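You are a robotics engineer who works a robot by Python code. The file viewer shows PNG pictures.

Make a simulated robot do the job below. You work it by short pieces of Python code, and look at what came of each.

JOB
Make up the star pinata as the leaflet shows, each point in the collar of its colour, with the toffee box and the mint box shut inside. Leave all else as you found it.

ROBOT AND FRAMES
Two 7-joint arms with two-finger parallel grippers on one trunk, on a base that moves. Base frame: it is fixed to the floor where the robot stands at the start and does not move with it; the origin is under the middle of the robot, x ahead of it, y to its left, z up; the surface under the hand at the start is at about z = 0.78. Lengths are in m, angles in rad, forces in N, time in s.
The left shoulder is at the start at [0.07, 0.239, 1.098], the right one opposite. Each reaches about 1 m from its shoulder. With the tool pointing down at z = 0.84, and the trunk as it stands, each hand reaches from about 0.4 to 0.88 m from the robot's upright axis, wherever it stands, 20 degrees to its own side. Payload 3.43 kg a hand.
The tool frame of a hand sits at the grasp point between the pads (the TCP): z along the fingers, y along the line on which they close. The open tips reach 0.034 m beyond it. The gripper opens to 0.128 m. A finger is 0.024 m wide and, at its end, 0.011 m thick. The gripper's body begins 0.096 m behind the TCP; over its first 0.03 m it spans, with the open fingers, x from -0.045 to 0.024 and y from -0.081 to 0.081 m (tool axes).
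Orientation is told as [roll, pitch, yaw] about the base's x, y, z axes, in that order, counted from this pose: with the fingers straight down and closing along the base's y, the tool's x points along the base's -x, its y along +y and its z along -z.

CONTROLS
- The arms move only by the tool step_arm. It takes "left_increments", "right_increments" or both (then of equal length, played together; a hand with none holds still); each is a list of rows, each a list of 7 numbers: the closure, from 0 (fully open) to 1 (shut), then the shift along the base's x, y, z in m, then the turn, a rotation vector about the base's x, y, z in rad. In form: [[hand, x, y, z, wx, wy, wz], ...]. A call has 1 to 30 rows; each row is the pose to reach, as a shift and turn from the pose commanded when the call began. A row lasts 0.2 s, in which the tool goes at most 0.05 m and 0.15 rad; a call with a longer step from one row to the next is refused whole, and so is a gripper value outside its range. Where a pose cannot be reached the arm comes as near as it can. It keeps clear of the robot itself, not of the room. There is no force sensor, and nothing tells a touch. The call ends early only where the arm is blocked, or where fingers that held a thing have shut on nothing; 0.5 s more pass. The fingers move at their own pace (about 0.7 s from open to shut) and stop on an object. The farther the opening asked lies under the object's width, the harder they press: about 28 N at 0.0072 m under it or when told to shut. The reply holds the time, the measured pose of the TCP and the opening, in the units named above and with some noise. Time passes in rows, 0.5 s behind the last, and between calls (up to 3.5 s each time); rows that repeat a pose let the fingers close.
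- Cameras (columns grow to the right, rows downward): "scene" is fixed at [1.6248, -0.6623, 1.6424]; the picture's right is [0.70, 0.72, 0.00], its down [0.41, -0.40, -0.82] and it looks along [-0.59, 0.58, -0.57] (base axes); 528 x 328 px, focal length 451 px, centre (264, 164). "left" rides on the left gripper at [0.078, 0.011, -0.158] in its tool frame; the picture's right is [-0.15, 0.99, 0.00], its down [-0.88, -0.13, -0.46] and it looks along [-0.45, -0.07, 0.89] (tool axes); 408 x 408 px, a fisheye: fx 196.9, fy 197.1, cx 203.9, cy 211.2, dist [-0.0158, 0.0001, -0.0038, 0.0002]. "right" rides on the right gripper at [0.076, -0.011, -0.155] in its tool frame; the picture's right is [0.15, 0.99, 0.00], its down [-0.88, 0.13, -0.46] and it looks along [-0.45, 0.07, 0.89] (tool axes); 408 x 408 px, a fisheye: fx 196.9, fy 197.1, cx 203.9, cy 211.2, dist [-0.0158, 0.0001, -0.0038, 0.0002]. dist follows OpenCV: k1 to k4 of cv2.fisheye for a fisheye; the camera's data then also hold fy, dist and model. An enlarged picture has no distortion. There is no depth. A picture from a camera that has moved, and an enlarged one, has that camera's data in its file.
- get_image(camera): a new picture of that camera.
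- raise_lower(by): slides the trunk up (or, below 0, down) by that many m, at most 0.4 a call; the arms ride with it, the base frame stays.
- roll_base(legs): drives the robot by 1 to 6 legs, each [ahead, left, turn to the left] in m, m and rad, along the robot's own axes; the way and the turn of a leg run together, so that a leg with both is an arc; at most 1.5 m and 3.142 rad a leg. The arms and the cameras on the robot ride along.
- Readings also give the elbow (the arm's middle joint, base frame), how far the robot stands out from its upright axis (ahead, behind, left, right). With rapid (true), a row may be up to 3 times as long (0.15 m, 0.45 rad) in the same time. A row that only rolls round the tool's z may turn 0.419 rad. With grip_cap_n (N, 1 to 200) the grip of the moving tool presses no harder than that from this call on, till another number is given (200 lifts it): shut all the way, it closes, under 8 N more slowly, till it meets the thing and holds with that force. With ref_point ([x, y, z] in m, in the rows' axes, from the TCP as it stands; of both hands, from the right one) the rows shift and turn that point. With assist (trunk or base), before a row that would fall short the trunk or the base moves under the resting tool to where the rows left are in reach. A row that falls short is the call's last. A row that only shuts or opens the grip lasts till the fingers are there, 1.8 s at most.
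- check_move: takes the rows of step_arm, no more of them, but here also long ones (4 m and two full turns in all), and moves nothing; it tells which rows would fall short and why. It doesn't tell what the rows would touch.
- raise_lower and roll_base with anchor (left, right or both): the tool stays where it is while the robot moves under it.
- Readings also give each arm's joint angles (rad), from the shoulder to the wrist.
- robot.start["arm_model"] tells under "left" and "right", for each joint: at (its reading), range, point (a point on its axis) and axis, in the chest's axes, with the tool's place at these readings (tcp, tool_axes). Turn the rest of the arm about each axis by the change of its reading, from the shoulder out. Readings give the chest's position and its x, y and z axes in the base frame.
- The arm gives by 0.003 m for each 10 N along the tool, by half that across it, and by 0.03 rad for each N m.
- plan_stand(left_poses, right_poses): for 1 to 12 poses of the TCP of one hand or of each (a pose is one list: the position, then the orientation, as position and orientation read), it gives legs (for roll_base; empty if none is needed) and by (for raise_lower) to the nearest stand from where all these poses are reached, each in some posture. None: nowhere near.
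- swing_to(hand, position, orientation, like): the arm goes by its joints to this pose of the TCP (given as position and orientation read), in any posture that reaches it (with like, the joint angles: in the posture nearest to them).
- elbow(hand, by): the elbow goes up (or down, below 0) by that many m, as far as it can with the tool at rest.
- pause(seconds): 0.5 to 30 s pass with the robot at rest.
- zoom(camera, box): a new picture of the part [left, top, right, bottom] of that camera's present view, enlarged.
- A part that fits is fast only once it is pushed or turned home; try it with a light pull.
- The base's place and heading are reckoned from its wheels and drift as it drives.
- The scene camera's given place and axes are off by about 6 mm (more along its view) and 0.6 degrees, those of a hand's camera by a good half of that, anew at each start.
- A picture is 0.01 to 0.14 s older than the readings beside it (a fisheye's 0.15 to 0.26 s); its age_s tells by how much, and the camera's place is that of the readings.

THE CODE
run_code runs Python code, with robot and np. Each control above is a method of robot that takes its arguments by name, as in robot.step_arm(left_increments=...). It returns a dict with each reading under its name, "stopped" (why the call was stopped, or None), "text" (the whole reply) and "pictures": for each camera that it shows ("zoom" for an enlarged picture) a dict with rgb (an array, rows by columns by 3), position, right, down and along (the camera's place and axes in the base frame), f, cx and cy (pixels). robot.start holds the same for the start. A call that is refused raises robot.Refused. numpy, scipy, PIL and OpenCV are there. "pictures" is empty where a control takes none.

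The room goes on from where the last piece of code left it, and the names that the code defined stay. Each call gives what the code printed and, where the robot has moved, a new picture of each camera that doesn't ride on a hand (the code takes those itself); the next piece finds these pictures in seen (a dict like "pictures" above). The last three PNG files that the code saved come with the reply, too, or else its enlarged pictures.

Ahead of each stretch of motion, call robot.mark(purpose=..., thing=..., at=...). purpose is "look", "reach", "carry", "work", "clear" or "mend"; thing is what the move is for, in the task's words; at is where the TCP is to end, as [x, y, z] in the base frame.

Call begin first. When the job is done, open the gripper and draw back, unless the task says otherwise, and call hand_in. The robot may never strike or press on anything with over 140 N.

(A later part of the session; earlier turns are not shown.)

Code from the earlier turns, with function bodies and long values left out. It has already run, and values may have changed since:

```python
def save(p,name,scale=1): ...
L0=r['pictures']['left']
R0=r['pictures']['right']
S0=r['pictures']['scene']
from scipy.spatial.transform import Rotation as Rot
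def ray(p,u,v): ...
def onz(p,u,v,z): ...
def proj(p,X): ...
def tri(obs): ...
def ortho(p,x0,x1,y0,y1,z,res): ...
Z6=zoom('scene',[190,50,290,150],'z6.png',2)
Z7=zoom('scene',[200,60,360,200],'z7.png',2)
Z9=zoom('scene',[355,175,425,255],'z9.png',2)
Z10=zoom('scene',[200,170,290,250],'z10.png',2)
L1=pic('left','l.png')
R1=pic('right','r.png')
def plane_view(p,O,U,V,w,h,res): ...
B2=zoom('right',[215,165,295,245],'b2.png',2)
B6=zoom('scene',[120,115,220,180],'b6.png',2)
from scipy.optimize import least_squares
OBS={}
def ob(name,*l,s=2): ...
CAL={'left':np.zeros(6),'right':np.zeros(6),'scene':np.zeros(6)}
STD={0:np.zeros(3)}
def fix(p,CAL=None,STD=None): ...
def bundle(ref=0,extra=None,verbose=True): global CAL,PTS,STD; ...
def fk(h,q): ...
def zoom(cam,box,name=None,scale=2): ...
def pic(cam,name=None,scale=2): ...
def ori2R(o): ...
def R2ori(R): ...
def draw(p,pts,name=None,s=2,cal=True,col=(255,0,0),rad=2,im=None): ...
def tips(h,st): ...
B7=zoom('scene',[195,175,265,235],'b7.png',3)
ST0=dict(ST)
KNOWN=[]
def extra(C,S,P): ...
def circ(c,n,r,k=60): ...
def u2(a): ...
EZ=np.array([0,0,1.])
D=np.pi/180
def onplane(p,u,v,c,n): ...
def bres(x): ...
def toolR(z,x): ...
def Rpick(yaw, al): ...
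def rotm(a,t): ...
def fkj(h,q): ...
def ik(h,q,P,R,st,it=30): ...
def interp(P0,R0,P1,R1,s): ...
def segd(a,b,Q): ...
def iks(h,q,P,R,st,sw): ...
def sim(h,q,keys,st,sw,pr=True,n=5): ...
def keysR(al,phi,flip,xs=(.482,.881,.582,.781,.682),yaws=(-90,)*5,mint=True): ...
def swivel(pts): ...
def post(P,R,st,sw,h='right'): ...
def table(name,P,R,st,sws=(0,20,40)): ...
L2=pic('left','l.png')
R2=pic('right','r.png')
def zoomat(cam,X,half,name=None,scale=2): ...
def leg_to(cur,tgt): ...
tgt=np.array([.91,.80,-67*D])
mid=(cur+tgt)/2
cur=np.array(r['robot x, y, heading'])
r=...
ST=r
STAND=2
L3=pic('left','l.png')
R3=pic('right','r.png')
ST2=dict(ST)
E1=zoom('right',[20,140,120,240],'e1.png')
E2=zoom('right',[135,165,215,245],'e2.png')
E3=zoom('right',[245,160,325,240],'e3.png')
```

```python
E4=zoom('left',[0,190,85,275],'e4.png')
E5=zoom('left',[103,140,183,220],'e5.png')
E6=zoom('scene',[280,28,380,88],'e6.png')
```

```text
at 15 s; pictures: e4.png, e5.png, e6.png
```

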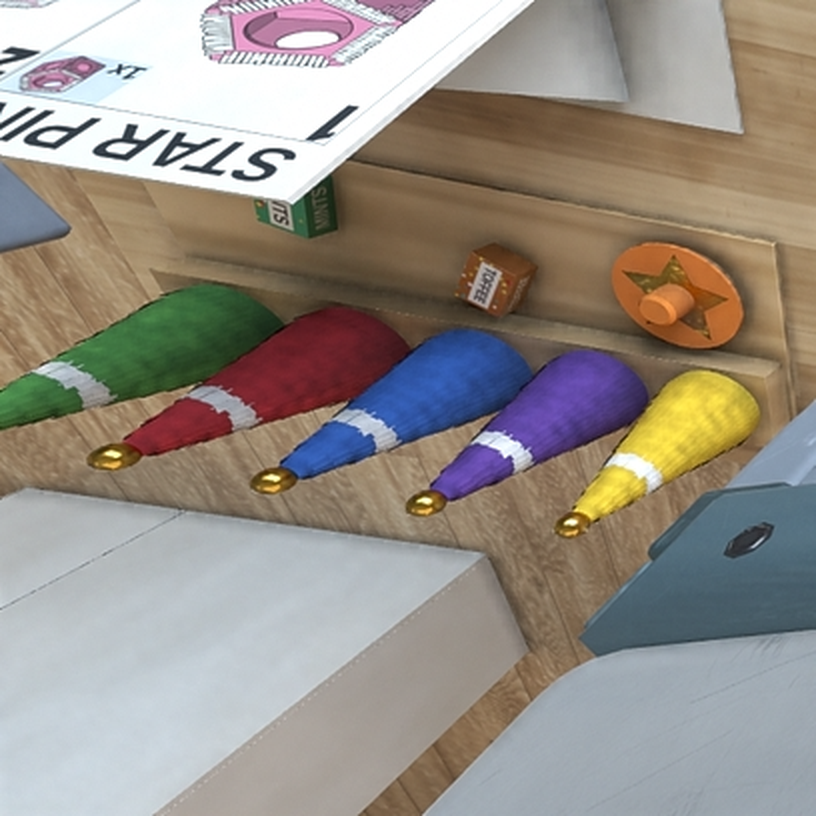

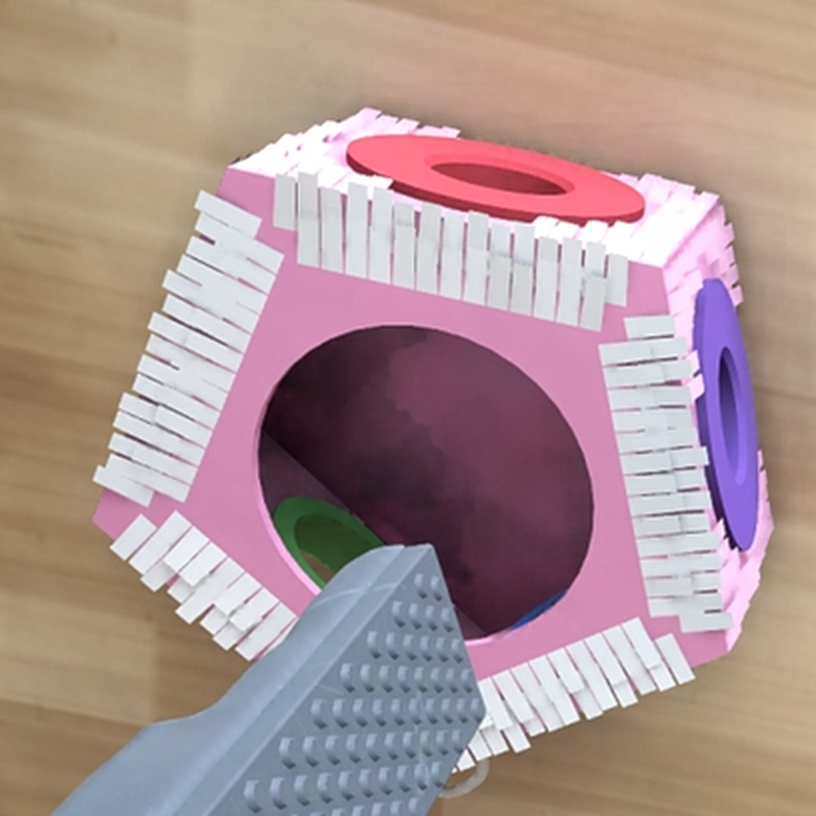

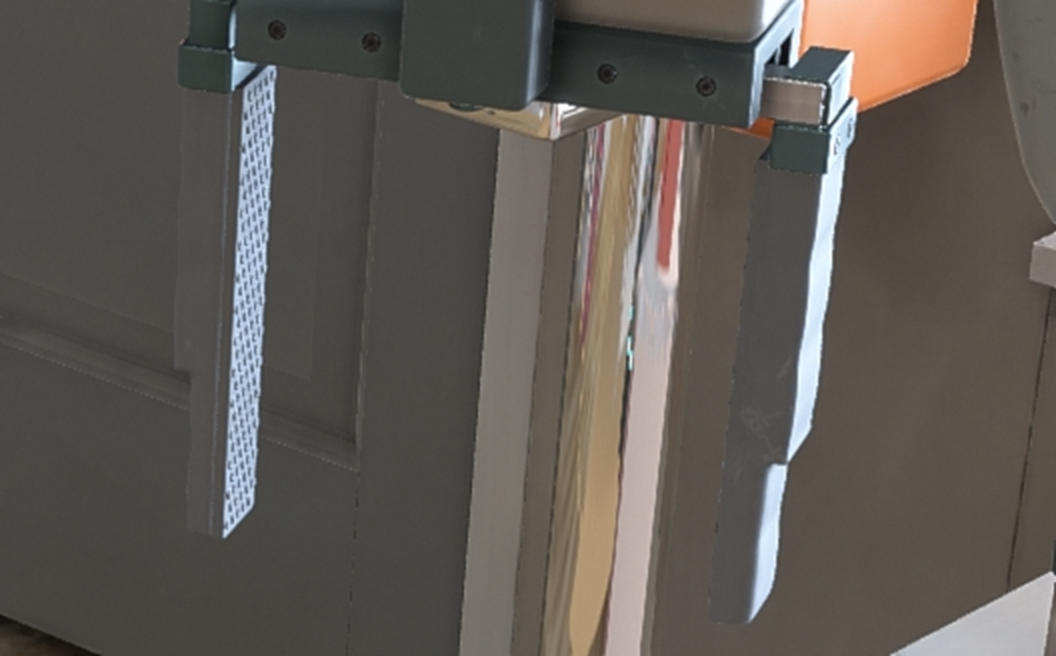

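```python
print(E6['position'],E6['along'])
E6['stand']=0
def zoom(cam,box,name=None,scale=2):
    r=robot.zoom(camera=cam,box=[float(b) for b in box]); p=r['pictures']['zoom']; p['cam']=cam;p['stand']=0 if cam=='scene' else STAND
    if name: save(p,name,scale)
    return p
def pic(cam,name=None,scale=2):
    r=robot.get_image(camera=cam); p=r['pictures'][cam]; p['cam']=cam;p['stand']=0 if cam=='scene' else STAND
    if name: save(p,name,scale)
    return p
ob('green',(E1,164,487));ob('red',(E1,368,569),(E4,114,456));ob('blue',(E1,553,643),(E4,274,480))
ob('purple',(E4,426,503),(B6,857,497));ob('yellow',(E4,572,524),(Z10,379,80));ob('yellow',(B7,741,77),s=3)
ob('tray_nl',(E1,373,124));ob('rack_nl',(E1,331,317))
ob('m_nr',(E1,516,304));ob('m_nl',(E1,554,242));ob('m_fl',(E1,606,283));ob('m_fr',(E1,567,343))
ob('t_nl',(E1,761,411),(E4,474,252));ob('t_fl',(E1,792,454),(E4,517,278));ob('t_nr',(E1,704,452),(B2,336,521),(E4,454,293));ob('t_fr',(E1,738,491),(B2,270,598),(E4,498,317))
ob('knob',(E2,177,446),(E4,655,311));ob('st2',(E2,273,305),(E4,675,255));ob('st3',(E2,342,455),(E4,729,299));ob('st4',(E2,216,544),(E4,710,340));ob('st1',(E4,623,271))
ob('tray_fl',(E2,519,346),(E4,776,243),(Z10,869,320));ob('rack_fl',(E2,321,681),(E4,765,375),(Z10,599,434))
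ob('ea_tf',(E2,686,234),(E4,290,200));ob('ea_ff',(E4,742,132),(Z7,641,621))
ob('v_yr',(E3,440,239),(E5,228,167),(Z9,567,37));ob('v_rp',(E3,699,407),(E5,664,266));ob('v_gy',(E5,92,520),(Z9,310,124));ob('v_bg',(E3,225,719),(Z9,426,336))
STD.pop(1,None)
for c in CAL: CAL[c]=np.r_[CAL[c][:6],0]
def fix(p,C=None,S=None):
    C=C or CAL; S=S or STD
    c=C[p['cam']]
    if '_M' not in p:
        u,_,vt=np.linalg.svd(np.stack([p['right'],p['down'],p['along']],1)); p['_M']=u@vt
    M=p['_M'];pos=p['position']+M@c[:3];M2=M@Rot.from_rotvec(c[3:6]).as_matrix()
    s=S[p['stand']];Rz=rotm(EZ,s[2]);c0=np.array([.9,.2,0])
    pos=Rz@(pos-c0)+c0+np.array([s[0],s[1],0]);M2=Rz@M2
    q=dict(p);q.update(position=pos,right=M2[:,0],down=M2[:,1],along=M2[:,2],f=p['f']*(1+c[6]))
    if 'fy' in q:q['fy']=p['fy']*(1+c[6])
    return q
def tpt(st,h,x): return np.array(st[h+'_position'])+ori2R(st[h+'_orientation'])@np.array(x)
KN2=[(E6,tpt(ST2,'right',[-.0117,-.064,.034]),112,269.5,1.5),(E6,tpt(ST2,'right',[.0117,-.064,.034]),127,251.5,1.5),(E6,tpt(ST2,'right',[-.0117,.064,.034]),354,308.5,1.5)]
def extra(C,S,P):
    S0_={k:np.zeros(3) for k in S}
    return [(proj(fix(p,C,S0_),X)-[u,v])/s for p,X,u,v,s in KNOWN]+[(proj(fix(p,C,S),X)-[u,v])/s for p,X,u,v,s in KN2]+[np.array([P[n][2]-P['blue'][2] for n in('green','red','purple','yellow')])/.0005]
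KNOWN.append((Z6,tpt(robot.start,'left',[-.0117,-.064,.034]),208.5,217,1.5))
def bundle(ref=2,extra=extra,verbose=True,sf=.01):
    global CAL,STD,PTS
    names=[n for n in OBS if len(OBS[n])>1]; st=[s for s in STD if s!=ref]
    pics={id(p):p for n in names for p,_,_ in OBS[n]}
    x0=np.concatenate([CAL[c] for c in('left','right','scene')]+[STD[s] for s in st]+[tri([(fix(p),u,v) for p,u,v in OBS[n]])[0] for n in names])
    def un(x):
        C={c:x[7*i:7*i+7] for i,c in enumerate(('left','right','scene'))};S={s:x[21+3*i:24+3*i] for i,s in enumerate(st)};S[ref]=np.zeros(3)
        k=21+3*len(st);return C,S,{n:x[k+3*i:k+3*i+3] for i,n in enumerate(names)}
    def res(x):
        C,S,P=un(x);F={k:fix(p,C,S) for k,p in pics.items()};r=[]
        for n in names:
            for p,u,v in OBS[n]: r.append((proj(F[id(p)],P[n])-[u,v])/np.hypot(.6,p['f']*(.0003 if p['cam']=='scene' else .0015)))
        for c in C: r.append(C[c]/(np.array([.005,.005,.009,.008,.008,.008,sf]) if c=='scene' else np.array([.003,.003,.005,.005,.005,.005,sf])))
        for s in st: r.append(S[s]/.05)
        if extra: r+=extra(C,S,P)
        return np.concatenate(r)
    o=least_squares(res,x0,loss='soft_l1',x_scale=.01);CAL,STD,PTS=un(o.x);print('cost',o.cost,CAL,STD)
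    if verbose:
        for n in names: print(n,PTS[n],[round(float(np.linalg.norm(proj(fix(p),PTS[n])-[u,v])),1) for p,u,v in OBS[n]])
        print([np.round(a,1) for a in extra(CAL,STD,PTS)])
bundle(sf=.01,verbose=False);print(PTS['green'],PTS['v_yr'])
bundle(sf=.0001)
```

```text
[ 1.6247 -0.6623  1.6424] [-0.5894  0.5755 -0.5669]
cost 43.9339360047675 {'left': array([ 0.0034,  0.002 ,  0.0073,  0.0023, -0.0063,  0.0041, -0.0053]), 'right': array([-0.0042, -0.0009, -0.0099,  0.0001, -0.0075,  0.    , -0.0035]), 'scene': array([-0.0066, -0.0011,  0.0026,  0.0009, -0.0064,  0.0072, -0.0004])} {0: array([0.0383, 0.0264, 0.0361]), 2: array([0., 0., 0.])}
[ 0.5302 -0.0809  0.9557] [1.169  0.3481 0.8781]
cost 44.876227284890916 {'left': array([ 0.0037,  0.002 ,  0.006 ,  0.0023, -0.0075,  0.0039, -0.    ]), 'right': array([-0.0042, -0.0009, -0.0111, -0.0001, -0.0072, -0.    , -0.    ]), 'scene': array([-0.0075, -0.0015,  0.0026,  0.0007, -0.0058,  0.0069, -0.    ])} {0: array([0.0389, 0.0264, 0.0357]), 2: array([0., 0., 0.])}
green [ 0.5308 -0.0808  0.9557] [1.8, 1.2, 0.6, 0.6, 1.4, 0.6]
red [ 0.6306 -0.0764  0.9559] [1.1, 0.7, 0.6, 0.2, 0.6]
blue [ 0.7307 -0.0718  0.9556] [1.0, 0.3, 0.0, 0.3]
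tab_nr [ 0.4194 -0.1938  0.7826] [1.2, 0.6, 1.2]
tray_nl [0.4689 0.0887 0.7865] [0.1, 0.8, 0.7, 0.9]
rack_nl [ 0.4794 -0.0396  0.8116] [0.3, 0.4, 0.4, 0.6]
rack_nr [ 0.4831 -0.1285  0.8116] [0.0, 1.4, 0.6]
m_nr [0.5799 0.034  0.8072] [1.4, 0.9, 0.5, 0.9, 0.1]
m_nl [0.5921 0.0873 0.8063] [0.3, 1.5, 0.7, 0.2]
m_fl [0.6266 0.0796 0.8067] [0.5, 0.9, 0.7, 0.4]
m_fr [0.6145 0.0257 0.8072] [0.5, 0.7, 0.3]
ea_foot [0.5369 0.1746 0.7823] [1.2, 1.5, 0.8, 2.5]
knob [0.9008 0.0438 0.8251] [2.3, 0.6, 0.4, 1.7, 0.3]
st1 [0.8591 0.0603 0.8026] [0.6, 0.2, 0.2, 0.3, 0.2]
st2 [0.9039 0.0891 0.8021] [0.6, 0.4, 1.0, 0.1, 0.4, 0.5]
st3 [0.9452 0.0553 0.8016] [0.7, 0.2, 0.2, 0.6, 0.1]
st4 [0.9257 0.0056 0.8021] [0.5, 0.3, 0.6, 0.3, 0.5]
ea_br [0.5224 0.3681 0.7751] [3.3, 1.1, 0.7]
t_nl [0.7416 0.0491 0.8058] [0.8, 1.5, 0.9, 0.8]
t_fl [0.774  0.0331 0.8073] [0.7, 1.7, 1.2, 0.5]
purple [ 0.8308 -0.0679  0.9555] [0.5, 0.2]
yellow [ 0.9303 -0.0635  0.9554] [1.3, 0.3, 0.3]
t_nr [ 0.7169 -0.0007  0.8071] [0.8, 0.5, 0.7]
t_fr [ 0.7491 -0.0154  0.8087] [0.7, 0.7, 0.3]
tray_fl [0.9755 0.1114 0.7849] [1.3, 1.3, 0.3]
rack_fl [ 0.9766 -0.0169  0.8098] [0.9, 0.8, 0.0]
ea_tf [0.9534 0.2501 1.0434] [1.0, 0.9]
ea_ff [0.9541 0.2086 0.782 ] [0.3, 0.2]
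v_yr [1.1692 0.3479 0.8782] [2.1, 0.5, 0.7]
v_rp [1.2779 0.3523 0.8752] [0.2, 0.2]
v_gy [1.1398 0.2433 0.8788] [0.3, 0.2]
v_bg [1.2302 0.1835 0.8784] [1.0, 0.3]
[array([-0. , -0.1]), array([0. , 0.3]), array([-0.1, -0. ]), array([0.1, 0.4]), array([1.1, 0.1]), array([ 0.7, -0.4]), array([-1.2, -0.4]), array([-1.2, -0.3]), array([ 1.5, -0.5]), array([ 0.5, -0.8]), array([0.4, 0. ]), array([-0.9, -0.5]), array([ 0.2,  0.5, -0.2, -0.4])]
at 15 s; pictures: none, as the robot has not moved
```

```python
def extra(C,S,P):
    S0_={k:np.zeros(3) for k in S};lv=lambda g,s:np.array([P[n][2]-P[g[0]][2] for n in g[1:]])/s
    return [(proj(fix(p,C,S0_),X)-[u,v])/s for p,X,u,v,s in KNOWN]+[(proj(fix(p,C,S),X)-[u,v])/s for p,X,u,v,s in KN2]+[lv(('blue','green','red','purple','yellow'),.0005),lv(('rack_nl','rack_nr','rack_fl'),.0007),lv(('tray_nl','tray_fl'),.0007),lv(('v_gy','v_yr','v_rp','v_bg'),.0007),lv(('m_nr','m_nl','m_fl','m_fr'),.0005)]
bundle(extra=extra,sf=.003,verbose=False)
for n in PTS: print(n,PTS[n],end='; ')
ex=(PTS['ea_ff']-PTS['ea_foot']);ex[2]=0;ex/=np.linalg.norm(ex);print(np.arctan2(ex[1],ex[0])/D)
print('easel top near',onz(fix(R3),40/2,213/2,1.043),'bottom far',onz(fix(R3),458/2,218/2,.782))
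etop=PTS['ea_tf']+[0.002,-.003,0.002];ebot=onz(fix(R3),458/2,218/2,.782)
EAS=np.array([etop*(1-v)+ebot*v-u*ex*.425 for u in np.linspace(0,1,60) for v in np.linspace(0,1,30)])
CMD={};GR={'left':0.,'right':0.}
def pose(h,st=None):
    st=st or ST;return np.array(st[h+'_position']),ori2R(st[h+'_orientation'])
def clos(w): return float(np.clip(1-w/.128,0,1))
def plan(h,wps,v=.047,w=.14,n=None,blend=.12,ease=1.5):
    """wps: list of (P,R,closure). Smooth path; returns list of (P,R,c)."""
    K=[(CMD[h][0],CMD[h][1],GR[h])]+[(np.array(a,float),b,c) for a,b,c in wps]
    L=[max(np.linalg.norm(b[0]-a[0])/v,Rot.from_matrix(b[1]@a[1].T).magnitude()/w,1e-3) for a,b in zip(K,K[1:])];cum=np.r_[0,np.cumsum(L)];T=cum[-1]
    def at(s):
        i=int(np.clip(np.searchsorted(cum,s)-1,0,len(L)-1));f=(s-cum[i])/L[i];P,R=interp(K[i][0],K[i][1],K[i+1][0],K[i+1][1],f);return P,R,K[i][2]+(K[i+1][2]-K[i][2])*f
    def sm(s):
        hw=min(blend/v/2,s,T-s)
        if hw<1e-6 or len(L)==1: return at(s)
        l=[at(x) for x in np.linspace(s-hw,s+hw,9)];return np.mean([a[0] for a in l],0),Rot.from_matrix([a[1] for a in l]).mean().as_matrix(),float(np.mean([a[2] for a in l]))
    N=n or int(np.ceil(T+ease));t=np.arange(N)+.5;vel=np.minimum(1,np.minimum(t,N-t)/max(ease,1e-3));s=np.cumsum(vel)/vel.sum()*T
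    return [sm(min(x,T)) for x in s]
def rows(h,tr): return [[float(np.clip(c,0,1))]+[float(a) for a in P-CMD[h][0]]+[float(a) for a in Rot.from_matrix(R@CMD[h][1].T).as_rotvec()] for P,R,c in tr]
def armpts(h,st=None):
    st=st or ST;A=np.array(st['chest axes']).T;return fkj(h,st[h+'_joint angles'])[2]@A.T+np.array(st['chest position'])
def report(hs=('left','right')):
    for h in hs:
        P,R=pose(h);pts=armpts(h)
        print(h,'P',P,'err mm',np.round((P-CMD[h][0])*1000,1),'rot',np.round(Rot.from_matrix(R@CMD[h][1].T).as_rotvec(),3),'w',ST[h+'_grip_width'],'q',ST[h+'_joint angles'],'sw %.0f clr %.3f'%(swivel(pts)/D,min(segd(pts[3],pts[5],EAS),segd(pts[1],pts[3],EAS))))
    print('t',ST['t'],'stopped',ST['stopped'],'chest',ST['chest position'],'base',ST['robot x, y, heading'])
def go(left=None,right=None,check=False,quiet=False,**kw):
    global ST
    T={h:list(t) for h,t in (('left',left),('right',right)) if t};N=max(len(t) for t in T.values())
    for h in T: T[h]+=[T[h][-1]]*(N-len(T[h]))
    if check: print(N,'rows',robot.check_move(**{h+'_increments':rows(h,T[h]) for h in T})['text']);return
    for i in range(0,N,30):
        ST=robot.step_arm(**{h+'_increments':rows(h,T[h][i:i+30]) for h in T},**kw)
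        if ST['stopped']: print(ST['text']);break
        for h in T: e=T[h][i:i+30][-1];CMD[h]=(e[0],e[1]);GR[h]=e[2]
    if not quiet: report()
    return ST['stopped'] is None
def boxd(Q,lo,hi): return np.linalg.norm(np.maximum(np.maximum(np.array(lo)-Q,Q-np.array(hi)),0),axis=1).min()
def handclr(P,R,c,Q):
    q=(Q-P)@R;w=(1-c)*.064
    return min(boxd(q,[-.012,w,-.006],[.012,w+.011,.034]),boxd(q,[-.012,-w-.011,-.006],[.012,-w,.034]),boxd(q,[-.012,w,-.1],[.012,w+.017,-.006]),boxd(q,[-.012,-w-.017,-.1],[.012,-w,-.006]),boxd(q,[-.045,-.02,-.15],[.024,.02,-.096]),boxd(q,[-.03,-.083,-.16],[.03,.083,-.096]),boxd(q,[.03,-.035,-.2],[.105,.035,-.14]),boxd(q,[-.05,-.05,-.28],[.05,.05,-.15]))
def conepts(B,a=EZ): return np.vstack([circ(B+a*s,a,min(.04,max(.0095,.04-(s-.015)*.032/.122)),24) for s in np.linspace(0,.154,17)])
def trclr(h,tr,Q):
    prev=(CMD[h][0],CMD[h][1]);out=[]
    for P,R,c in tr: out.append(min(handclr(*interp(*prev,P,R,s),c,Q) for s in (.33,.66,1)));prev=(P,R)
    return np.round(np.array(out)*1000).astype(int)
V=np.array([PTS[n] for n in('v_rp','v_yr','v_gy','v_bg')])
o=least_squares(lambda x:(np.array([x[:3]+x[4]*u2(x[3]+(108+72*k)*D) for k in range(4)])-V).ravel(),[1.2,.27,.88,-.87,.093]);print(o.x,o.x[3]/D)
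BC=o.x[:3]-[0,0,.1];TH=o.x[3]
```

```text
cost 48.2547170152428 {'left': array([ 0.0035,  0.0018,  0.0066,  0.0016, -0.0067,  0.0041, -0.0023]), 'right': array([-0.0044, -0.0011, -0.011 , -0.0009, -0.0066,  0.0002, -0.0008]), 'scene': array([-0.0071, -0.0019,  0.003 ,  0.0005, -0.0059,  0.0066, -0.    ])} {0: array([0.0389, 0.0261, 0.0356]), 2: array([0., 0., 0.])}
green [ 0.5309 -0.0808  0.9557]; red [ 0.6308 -0.0765  0.9559]; blue [ 0.7309 -0.0718  0.9557]; tab_nr [ 0.4195 -0.1938  0.7825]; tray_nl [0.4689 0.0887 0.7861]; rack_nl [ 0.4794 -0.0398  0.8112]; rack_nr [ 0.4831 -0.1285  0.8114]; m_nr [0.58   0.0341 0.8069]; m_nl [0.5923 0.0872 0.8068]; m_fl [0.6268 0.0795 0.8069]; m_fr [0.6146 0.0256 0.807 ]; ea_foot [0.5371 0.1747 0.7823]; knob [0.9011 0.0438 0.8254]; st1 [0.8594 0.0602 0.8028]; st2 [0.9042 0.089  0.8024]; st3 [0.9454 0.0552 0.8019]; st4 [0.9259 0.0055 0.8024]; ea_br [0.5225 0.3678 0.7758]; t_nl [0.7419 0.0491 0.8059]; t_fl [0.7742 0.033  0.8075]; purple [ 0.8309 -0.0679  0.9556]; yellow [ 0.9304 -0.0634  0.9555]; t_nr [ 0.7172 -0.0007  0.8073]; t_fr [ 0.7493 -0.0154  0.8089]; tray_fl [0.9759 0.1111 0.7857]; rack_fl [ 0.9771 -0.0172  0.8107]; ea_tf [0.9535 0.25   1.0432]; ea_ff [0.9542 0.2086 0.7821]; v_yr [1.1693 0.3479 0.8785]; v_rp [1.2777 0.3526 0.8778]; v_gy [1.1398 0.2434 0.8785]; v_bg [1.2303 0.1834 0.8787]; 4.642559911991
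easel top near [0.5336 0.2145 1.043 ] bottom far [0.9404 0.4008 0.782 ]
[ 1.2265  0.2756  0.8784 -0.9011  0.0924] -51.63181555241559
at 15 s; pictures: none, as the robot has not moved
```

```python
AL=33*D;YW=-87.5*D;RP=Rpick(YW,AL);ZR=.8108
CN=np.array([.008,0,.034]);S0_=.0050   # tool point that lies on the point's axis, S0_ above its base
def pickP(n): return np.array([PTS[n][0],PTS[n][1],ZR+S0_])-RP@CN
robot.mark(purpose='reach',thing='green point',at=pickP('green').tolist())
ST=robot.raise_lower(by=0.07)
for h in GR: CMD[h]=pose(h)
report()
YL=TH+144*D-270*D;print('left yaw',YL/D)
tl=plan('left',[(BC+[0,0,.19],Rpick(YL,0),clos(.045))])
tr=plan('right',[([.78,.04,1.17],Rpick(-78*D,18*D),clos(.1)),(pickP('green')+[0,0,.17],RP,clos(.089))],n=len(tl))
CONES={n:conepts(np.array([PTS[n][0],PTS[n][1],ZR])) for n in('green','red','blue','purple','yellow')}
print(trclr('right',tr,EAS),trclr('right',tr,np.vstack(list(CONES.values()))))
go(left=tl,right=tr,check=True)
```

```text
left P [1.3535 0.3904 1.2235] err mm [0. 0. 0.] rot [0. 0. 0.] w 0.1278 q [1.367, 0.726, -1.016, 1.97, 1.587, -2.014, 1.204] sw -157 clr 0.594
right P [0.9487 0.2742 1.2382] err mm [0. 0. 0.] rot [0. 0. 0.] w 0.1279 q [1.726, 0.757, -1.443, 2.149, 1.792, -1.703, 1.414] sw -4 clr 0.376
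t 16.3 stopped None chest [0.9201, 0.7908, 1.3682] base [0.9183, 0.7939, -1.146]
left yaw -177.6318155524156
[156 147 136 135 138 149 167 186 201 182 163 146 133 124 118 116] [367 338 309 281 257 233 207 185 166 142 117  98  72  47  35  36]
16 rows every row is in reach
at 16 s; pictures: scene
```

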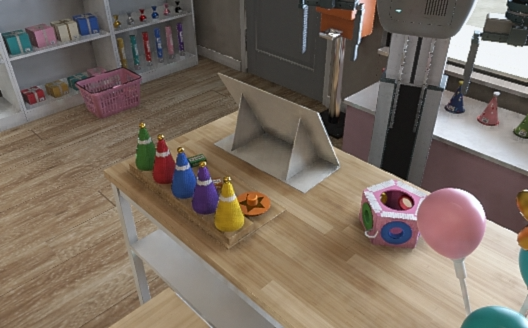

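```python
go(left=tl,right=tr)
L4=pic('left','l.png'); R4=pic('right','r.png'); S4=zoom('scene',[90,20,450,260],'s.png')
```

```text
left P [1.2262 0.276  0.9675] err mm [-0.3  0.4 -0.9] rot [ 0.002 -0.001  0.   ] w 0.0441 q [1.262, 0.398, -1.555, 1.625, 1.278, -1.484, -0.716] sw -174 clr 0.316
right P [ 0.5285 -0.0666  1.0205] err mm [-1.9  2.4  1.8] rot [0.002 0.001 0.003] w 0.0893 q [1.255, 1.365, -1.588, 1.438, 1.185, -0.742, 0.661] sw 13 clr 0.219
t 21.1 stopped None chest [0.9173, 0.7912, 1.3689] base [0.9183, 0.7939, -1.146]
at 21 s; pictures: scene, l.png, r.png, s.png
```

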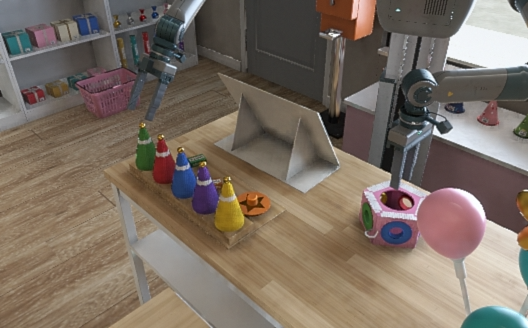

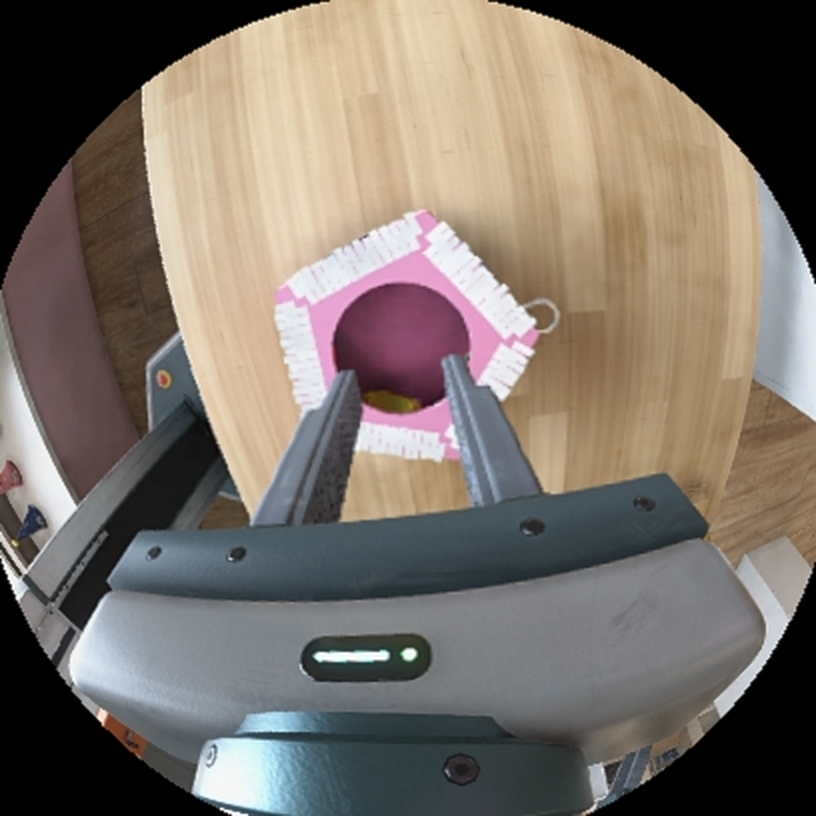

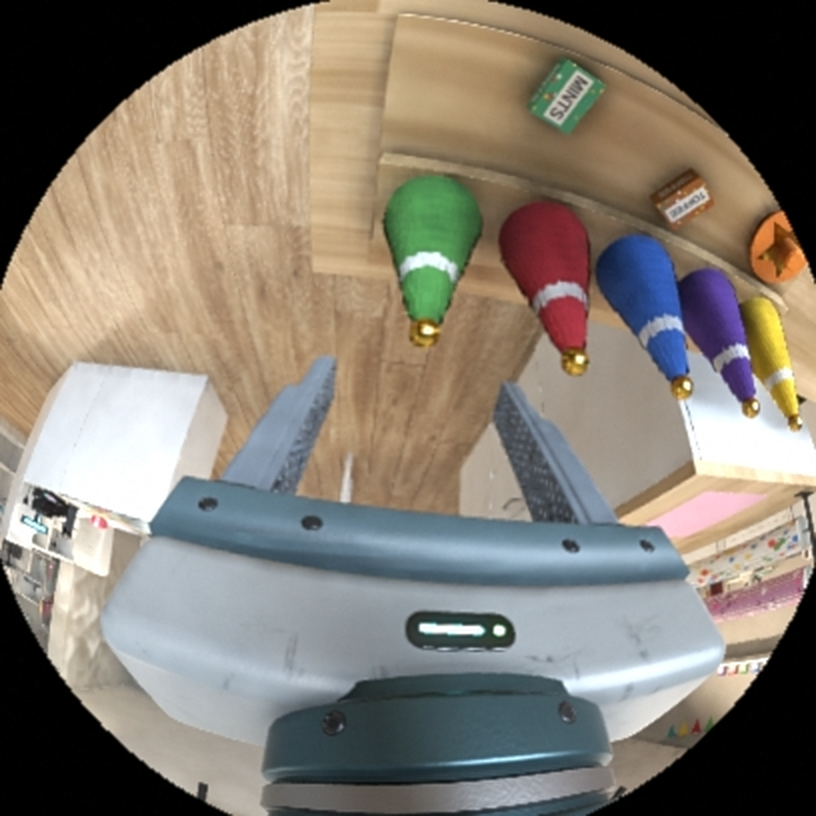

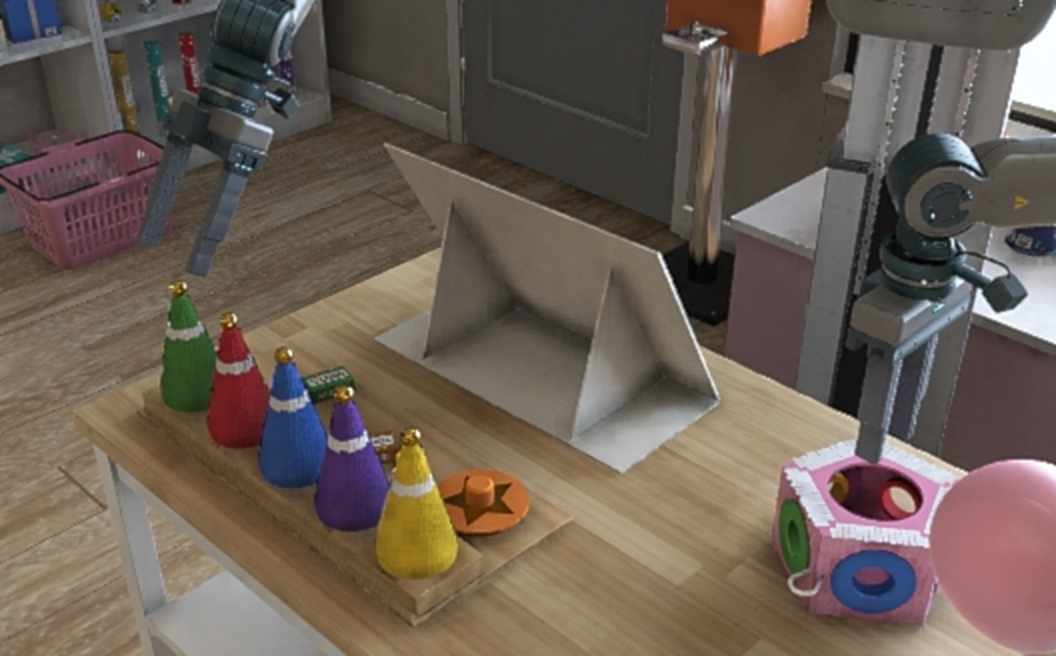

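```python
ST4=dict(ST)
G1=zoom('right',[180,70,310,200],'g1.png')
G2=zoom('left',[130,95,285,250],'g2.png')
G3=zoom('scene',[110,70,210,132],'g3.png')
```

```text
at 21 s; pictures: g1.png, g2.png, g3.png
```

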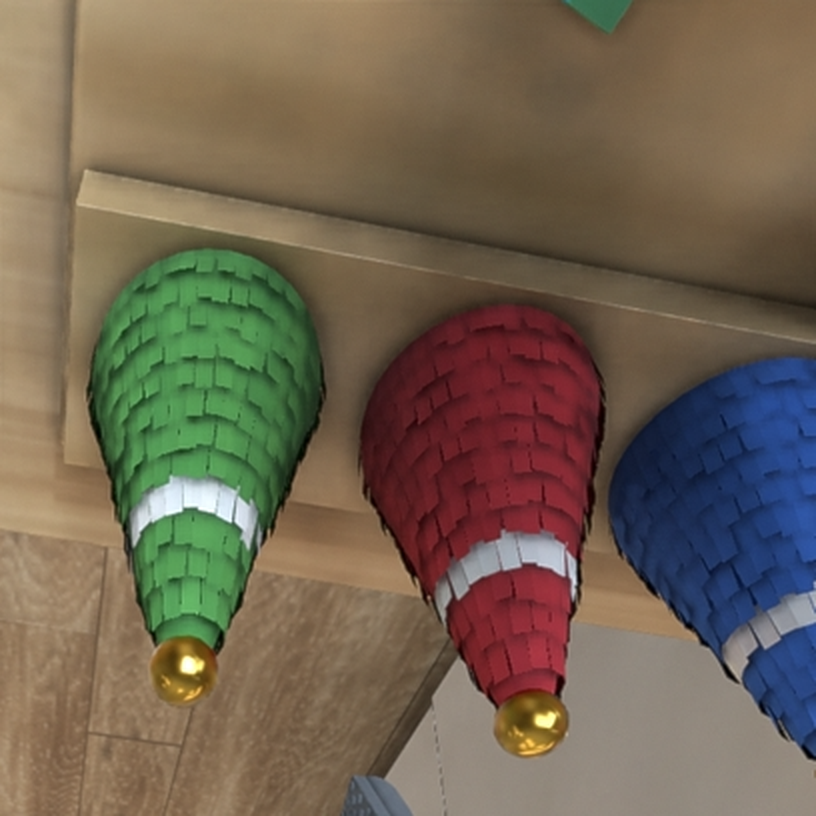

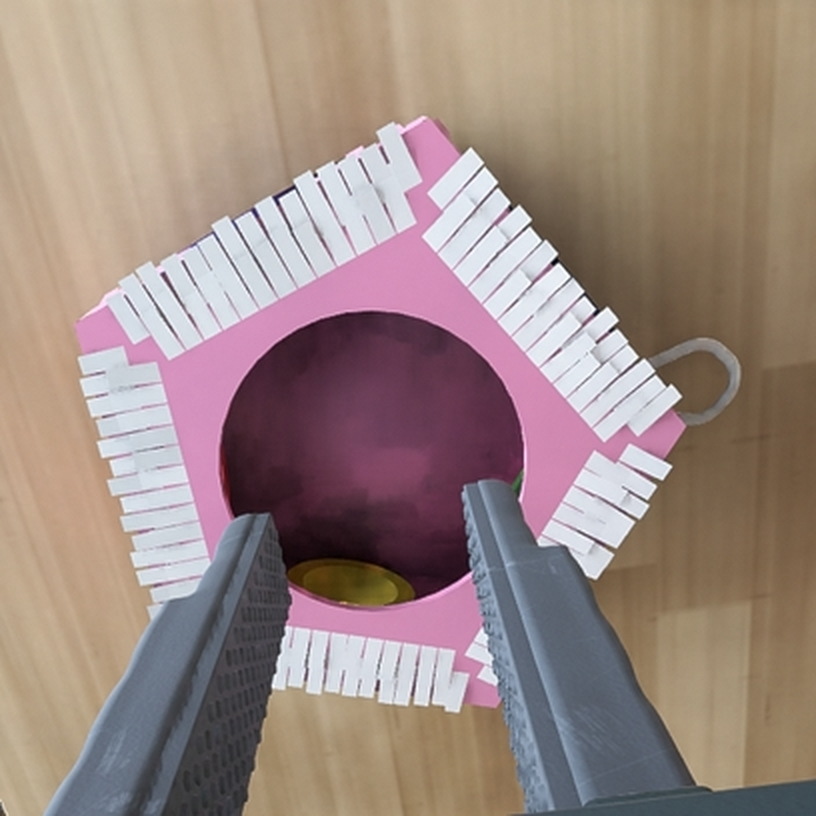

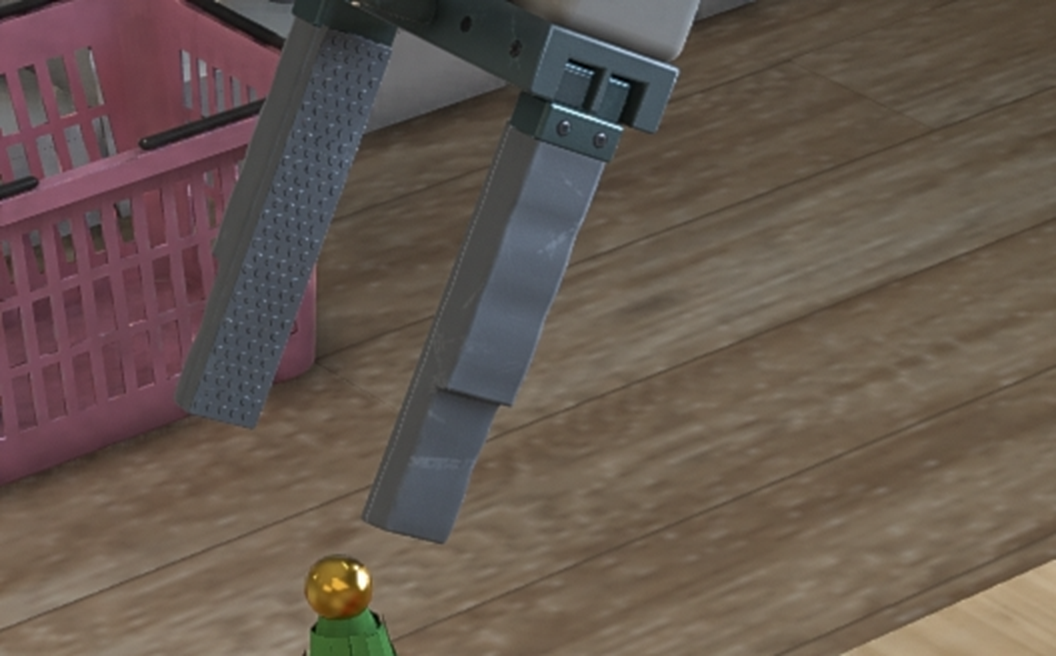

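```python
G4=zoom('right',[325,150,405,230],'g4.png')
G5=zoom('right',[255,15,365,125],'g5.png')
G6=zoom('scene',[345,160,445,222],'g6.png')
```

```text
at 21 s; pictures: g4.png, g5.png, g6.png
```

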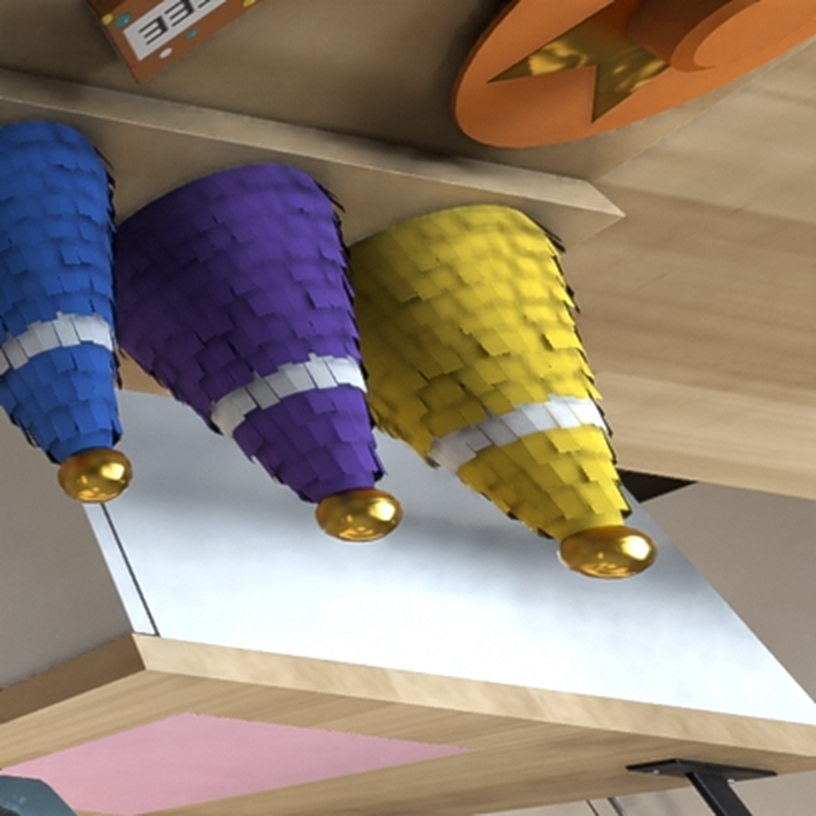

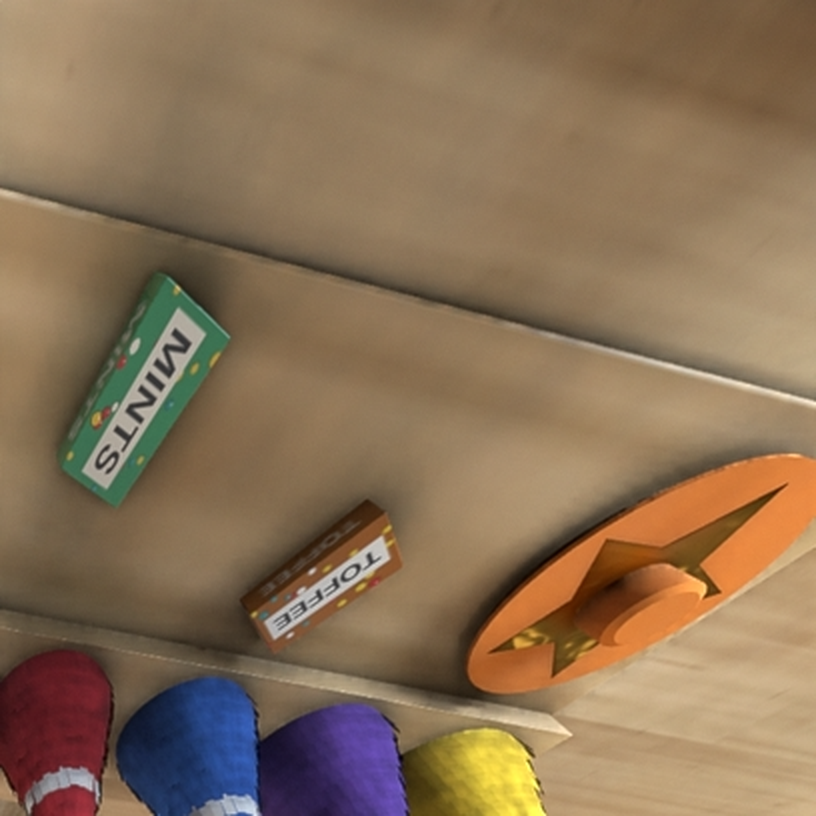

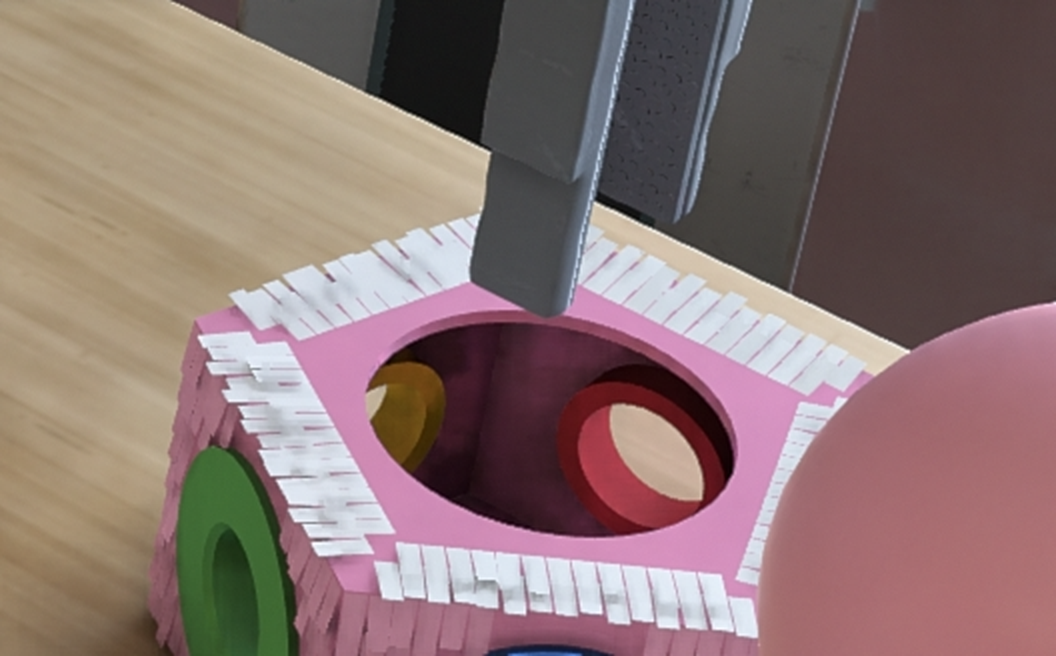

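```python
old=dict(PTS)
ob('green',(G1,184,671),(G3,339,587));ob('red',(G1,532,723));ob('rack_nl',(G1,77,204));ob('rack_nr',(G1,64,462));ob('m_fr',(G1,611,35),(G5,117,506))
ob('blue',(G4,95,476));ob('purple',(G4,359,515));ob('yellow',(G4,607,552));ob('rack_fl',(G4,626,215),(G5,573,735));ob('st4',(G4,593,123),(G5,552,679));ob('t_fr',(G4,138,83),(G5,274,653))
ob('m_nl',(G5,167,275));ob('m_fl',(G5,230,337));ob('m_nr',(G5,63,467));ob('st1',(G5,606,539));ob('st2',(G5,789,483));ob('t_fl',(G5,403,566));ob('t_nl',(G5,386,513))
ob('v_rp',(G2,76,321));ob('v_bg',(G2,687,424),(G6,343,590));ob('v_gy',(G2,497,707),(G6,196,319));ob('v_pb',(G2,426,117),(E5,728,656))
ob('f_p_b',(G2,416,222),(E5,650,617));ob('f_p_r',(G2,171,360),(E5,598,346),(E3,610,449))
ob('f_b_p',(G2,423,236),(E5,639,617),(G6,722,575));ob('f_b_g',(G2,604,441),(G6,397,543))
ob('f_g_b',(G2,594,450),(G6,395,533));ob('f_g_y',(G6,288,342),(E5,176,511))
ob('f_y_g',(G2,454,650),(G6,300,339),(E5,187,502));ob('f_y_r',(E5,283,252),(E3,436,318),(Z9,572,77))
ob('f_r_p',(G2,157,363),(E5,600,331),(E3,624,440),(G6,808,394));ob('f_r_y',(E5,298,263),(E3,443,325),(Z9,580,82))
# tool pose from a picture's own camera pose (nominal mount averaged over readings)
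def mount(h,prs):
    t=[];Rs=[]
    for p,st in prs:
        fix(p);P,R=pose(h,st);t.append(R.T@(p['position']-P));Rs.append(R.T@p['_M'])
    print(np.array(t));return np.mean(t,0),Rot.from_matrix(Rs).mean().as_matrix()
MT={'left':mount('left',[(L0,robot.start),(L1,ST0),(L3,ST2),(L4,ST4)]),'right':mount('right',[(R0,robot.start),(R1,ST0),(R3,ST2),(R4,ST4)])}
print(R4['position'],G1['position'],G4['position'],pic('right')['position'])
wr=ST4['right_grip_width']/2;wl=ST4['left_grip_width']/2
KN2+=[(G3,tpt(ST4,'right',[-.0117,-wr,.034]),95,206.5,1.5),(G3,tpt(ST4,'right',[.0117,-wr,.034]),128,214,1.5),(G3,tpt(ST4,'right',[-.0117,wr,.034]),181,259,1.5),(G6,tpt(ST4,'left',[.0117,-wl,.034]),336.5,111,1.5),(G6,tpt(ST4,'left',[.0117,wl,.034]),286.5,151.5,1.5),(G2,tpt(ST4,'left',[.0117,-wl,.034]),135,256.5,1.5),(G2,tpt(ST4,'left',[.0117,wl,.034]),231.5,242,1.5)]
bundle(extra=extra,sf=.003)
```

```text
[[ 0.0771  0.0105 -0.1585]
 [ 0.0778  0.0117 -0.1582]
 [ 0.0768  0.0107 -0.1581]
 [ 0.0775  0.0123 -0.1602]]
[[ 0.0753 -0.0114 -0.1555]
 [ 0.075  -0.0103 -0.1556]
 [ 0.0745 -0.0111 -0.1556]
 [ 0.0763 -0.0108 -0.1554]]
[0.5109 0.0812 1.1096] [0.5109 0.0812 1.1096] [0.5109 0.0812 1.1096] [0.5109 0.0812 1.1096]
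cost 82.99228249989017 {'left': array([ 0.0036,  0.0016,  0.006 ,  0.0032, -0.0046,  0.005 , -0.0017]), 'right': array([-0.006 , -0.0004, -0.0113,  0.0026, -0.003 ,  0.0012, -0.0005]), 'scene': array([-0.0107,  0.0044,  0.0004,  0.0047, -0.0029,  0.0021, -0.    ])} {0: array([0.0398, 0.0251, 0.0322]), 2: array([0., 0., 0.])}
green [ 0.5301 -0.0806  0.9532] [3.1, 2.8, 1.5, 0.2, 0.6, 0.9, 0.7, 0.6]
red [ 0.6301 -0.0765  0.9533] [2.1, 2.7, 0.4, 0.3, 0.2, 1.0]
blue [ 0.73   -0.0725  0.953 ] [3.6, 0.3, 0.0, 0.5, 0.6]
tab_nr [ 0.4174 -0.1929  0.7797] [0.8, 0.8, 0.6]
tray_nl [0.468  0.0904 0.7843] [0.7, 0.5, 1.0, 1.1]
rack_nl [ 0.4783 -0.0385  0.8084] [1.4, 1.8, 1.4, 0.7, 0.9]
rack_nr [ 0.4818 -0.1276  0.8084] [1.3, 1.3, 0.8, 0.7]
m_nr [0.5797 0.0352 0.8053] [2.1, 1.5, 1.2, 0.6, 0.2, 0.8]
m_nl [0.5918 0.0887 0.8052] [0.5, 1.7, 1.6, 0.2, 0.2]
m_fl [0.6263 0.0807 0.8052] [0.6, 1.6, 1.0, 0.3, 0.2]
m_fr [0.6142 0.0269 0.8054] [1.2, 1.2, 0.3, 0.5, 1.0]
ea_foot [0.5369 0.1764 0.7814] [0.3, 1.4, 0.8, 1.2]
knob [0.901  0.044  0.8231] [3.3, 0.5, 0.4, 2.0, 0.5]
st1 [0.8591 0.0605 0.8005] [1.1, 0.2, 1.1, 0.7, 0.5, 0.8]
st2 [0.9042 0.0896 0.8004] [1.4, 0.5, 1.0, 0.2, 1.0, 0.7, 0.2]
st3 [0.9455 0.0555 0.7997] [1.7, 0.2, 0.2, 1.1, 0.3]
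st4 [0.9261 0.0052 0.8002] [0.5, 0.4, 0.6, 1.4, 0.7, 0.2, 0.6]
ea_br [0.5229 0.369  0.777 ] [2.0, 0.8, 0.7]
t_nl [0.742  0.0495 0.8043] [0.9, 2.5, 1.2, 0.9, 0.4]
t_fl [0.7737 0.0339 0.8048] [0.4, 2.2, 1.4, 0.8, 0.4]
purple [ 0.8299 -0.0686  0.9528] [0.6, 0.2, 0.1]
yellow [ 0.9296 -0.0645  0.9527] [1.3, 0.0, 0.5, 0.5]
t_nr [0.7169 0.0001 0.8048] [0.7, 0.3, 0.5]
t_fr [ 0.7484 -0.0151  0.8053] [1.1, 2.1, 0.3, 0.6, 0.4]
tray_fl [0.976  0.1118 0.7836] [1.2, 1.7, 0.2]
rack_fl [ 0.9772 -0.0175  0.8082] [0.8, 1.4, 0.2, 0.2, 0.3]
ea_tf [0.9531 0.2499 1.0418] [0.4, 0.2]
ea_ff [0.9546 0.2097 0.7805] [0.4, 0.3]
v_yr [1.1699 0.3491 0.8772] [1.8, 0.7, 1.1]
v_rp [1.2788 0.3536 0.8764] [1.3, 0.7, 0.3]
v_gy [1.1403 0.2444 0.8771] [0.7, 0.3, 0.1, 0.4]
v_bg [1.231  0.1839 0.8769] [0.5, 0.4, 0.7, 0.7]
v_pb [1.3163 0.2528 0.8806] [0.3, 1.2]
f_p_b [1.2931 0.2575 0.8784] [0.1, 0.2]
f_p_r [1.2658 0.3291 0.8768] [0.8, 0.6, 2.1]
f_b_p [1.2898 0.256  0.8772] [0.6, 0.6, 0.4]
f_b_g [1.2291 0.2082 0.877 ] [0.1, 0.1]
f_g_b [1.2266 0.2111 0.8769] [0.1, 0.1]
f_g_y [1.163  0.2534 0.8779] [0.2, 0.5]
f_y_g [1.1647 0.2569 0.8778] [0.6, 0.6, 1.6]
f_y_r [1.1851 0.3309 0.8777] [1.3, 1.6, 0.0]
f_r_p [1.2659 0.3333 0.8778] [0.6, 0.5, 1.1, 0.5]
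f_r_y [1.1889 0.3298 0.8782] [0.4, 0.4, 0.2]
[array([-0.7,  1.1]), array([-0.7,  1.4]), array([-1.1,  1. ]), array([-0.9,  1.3]), array([2.6, 0.3]), array([ 2. , -0.2]), array([-0.3, -0.3]), array([-0.2, -0.3]), array([ 1.4, -0.7]), array([ 1.2, -1.2]), array([ 1. , -0.3]), array([-0.6, -0.7]), array([-0.8,  0.5]), array([-0.7,  1.1]), array([-1.8,  0. ]), array([-0.5,  0.6]), array([ 1.2, -0.9]), array([ 0.5, -0.5]), array([-1.8, -0. ]), array([ 0.4,  0.4, -0.4, -0.8]), array([-0. , -0.3]), array([-1.]), array([ 0.2, -0.9, -0.3]), array([-0.2, -0.3,  0.1])]
at 21 s; pictures: none, as the robot has not moved
```

```python
ZR=.8082
V=np.array([PTS[n] for n in('v_rp','v_yr','v_gy','v_bg','v_pb')])
o=least_squares(lambda x:(np.array([x[:3]+x[4]*u2(x[3]+(108+72*k)*D) for k in range(5)])-V).ravel(),[1.2,.27,.88,-.87,.093]);print(o.x,o.x[3]/D)
BC=np.array([o.x[0],o.x[1],.777]);TH=o.x[3]
print([np.round(np.linalg.norm((onz(fix(G2),u/2,v/2,.877)-BC)[:2]),4) for u,v in [(219,460),(370,310),(524,460),(370,609),(262,356),(480,352)]])
def stand(): return [ST['chest position'][0],ST['chest position'][1],ST['robot x, y, heading'][2],ST['chest position'][2]]
def predict(h,tr,q=None,every=3):
    q=np.array(q if q is not None else ST[h+'_joint angles']);st=stand()
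    for i,(P,R,c) in enumerate(tr):
        q,e,pts=ik(h,q,P,R,st)
        if i%every==0 or i==len(tr)-1 or e>.002: print(i,'e %.3f'%e,np.round(q,2),'sw %.0f clr %.3f'%(swivel(pts)/D,min(segd(pts[3],pts[5],EAS),segd(pts[1],pts[3],EAS))))
    return q
predict('right',tr,ST2['right_joint angles'],20);predict('left',tl,ST2['left_joint angles'],20)
CONES={n:conepts(np.array([PTS[n][0],PTS[n][1],ZR])) for n in('green','red','blue','purple','yellow')}
tr=plan('right',[(pickP('green'),RP,clos(.089))],v=.03);predict('right',tr,every=1)
print(trclr('right',tr,EAS),trclr('right',tr,CONES['green']),trclr('right',tr,CONES['red']))
table('green',pickP('green'),RP,stand(),sws=(0,13,25,40))
print(pickP('green'),CMD['right'][0],pose('right')[0])
```

```text
[ 1.2273  0.2768  0.8776 -0.8999  0.0926] -51.55832875204948
[np.float64(0.0459), np.float64(0.0457), np.float64(0.045), np.float64(0.0455), np.float64(0.0456), np.float64(0.046)]
0 e 0.000 [ 1.71  0.77 -1.45  2.13  1.76 -1.7   1.38] sw -4 clr 0.373
15 e 0.000 [ 1.26  1.35 -1.61  1.41  1.19 -0.73  0.66] sw 14 clr 0.218
0 e 0.000 [ 1.35  0.72 -1.03  1.95  1.57 -2.    1.14] sw -157 clr 0.586
15 e 0.000 [ 1.16  0.38 -1.4   1.61  1.19 -1.59 -0.77] sw -166 clr 0.316
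0 e 0.000 [ 1.24  1.34 -1.6   1.41  1.18 -0.72  0.67] sw 14 clr 0.211
1 e 0.000 [ 1.2   1.32 -1.62  1.37  1.17 -0.66  0.69] sw 17 clr 0.192
2 e 0.000 [ 1.16  1.29 -1.63  1.33  1.16 -0.61  0.71] sw 19 clr 0.174
3 e 0.000 [ 1.12  1.26 -1.65  1.29  1.15 -0.56  0.72] sw 21 clr 0.155
4 e 0.000 [ 1.08  1.22 -1.66  1.24  1.14 -0.51  0.74] sw 23 clr 0.138
5 e 0.000 [ 1.04  1.19 -1.67  1.18  1.15 -0.46  0.74] sw 25 clr 0.121
6 e 0.000 [ 1.    1.15 -1.68  1.12  1.16 -0.41  0.73] sw 27 clr 0.105
7 e 0.000 [ 0.99  1.13 -1.68  1.09  1.17 -0.39  0.73] sw 28 clr 0.100
[112  98  87  84  85  92  88  87] [37 34 29 23 17 11  5  5] [37 34 29 23 17 11  5  5]
green  | 0.8  1.0 0.6  0.5  73| 1.2  1.1 0.5  0.6  86| 1.6  1.2 0.4  0.7  97| 2.1  1.2 0.3  0.9 108 J2 1.10 J4 1.09
[ 0.5296 -0.0688  0.8461] [ 0.5304 -0.069   1.0187] [ 0.5285 -0.0666  1.0205]
at 21 s; pictures: none, as the robot has not moved
```

```python
YL=TH+144*D-270*D
eR=np.array([-.0015,.002,.001])
tr=plan('right',[(pickP('green')-eR+[0,0,.022],RP,clos(.089))],v=.03)
PL=BC+[0,0,.106]
tl=plan('left',[(PL,Rpick(YL,0),clos(.05))],n=len(tr))
go(left=tl,right=tr)
print('to pick',(pose('right')[0]-pickP('green'))*1000,'left to axis',(pose('left')[0]-PL)*1000)
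H1=zoom('right',[140,120,300,280],'h1.png');H2=zoom('left',[110,110,300,300],'h2.png');H3=zoom('scene',[110,115,210,185],'h3.png')
B=np.array([*PTS['green'][:2],ZR]);draw(H1,np.vstack([circ(B,EZ,.04),tips('right',ST)]),'h1.png');draw(H2,circ(BC+[0,0,.1],EZ,.0456),'h2.png',col=(0,255,255));draw(H3,np.vstack([circ(B,EZ,.04),tips('right',ST)]),'h3.png');
```

```text
left P [1.2267 0.276  0.8847] err mm [-0.6 -0.8  1.7] rot [-0.001  0.003 -0.001] w 0.0503 q [1.148, 0.368, -1.595, 1.511, 1.183, -1.372, -0.77] sw -174 clr 0.283
right P [ 0.5293 -0.0694  0.868 ] err mm [-1.8  1.4  0.9] rot [0.002 0.001 0.005] w 0.0893 q [1.038, 1.183, -1.682, 1.171, 1.143, -0.429, 0.747] sw 26 clr 0.115
t 23.0 stopped None chest [0.9174, 0.7904, 1.3692] base [0.9183, 0.7939, -1.146]
to pick [-0.3171 -0.6352 21.9281] left to axis [-0.5558 -0.7563  1.7   ]
at 23 s; pictures: scene, h1.png, h2.png, h3.png
```

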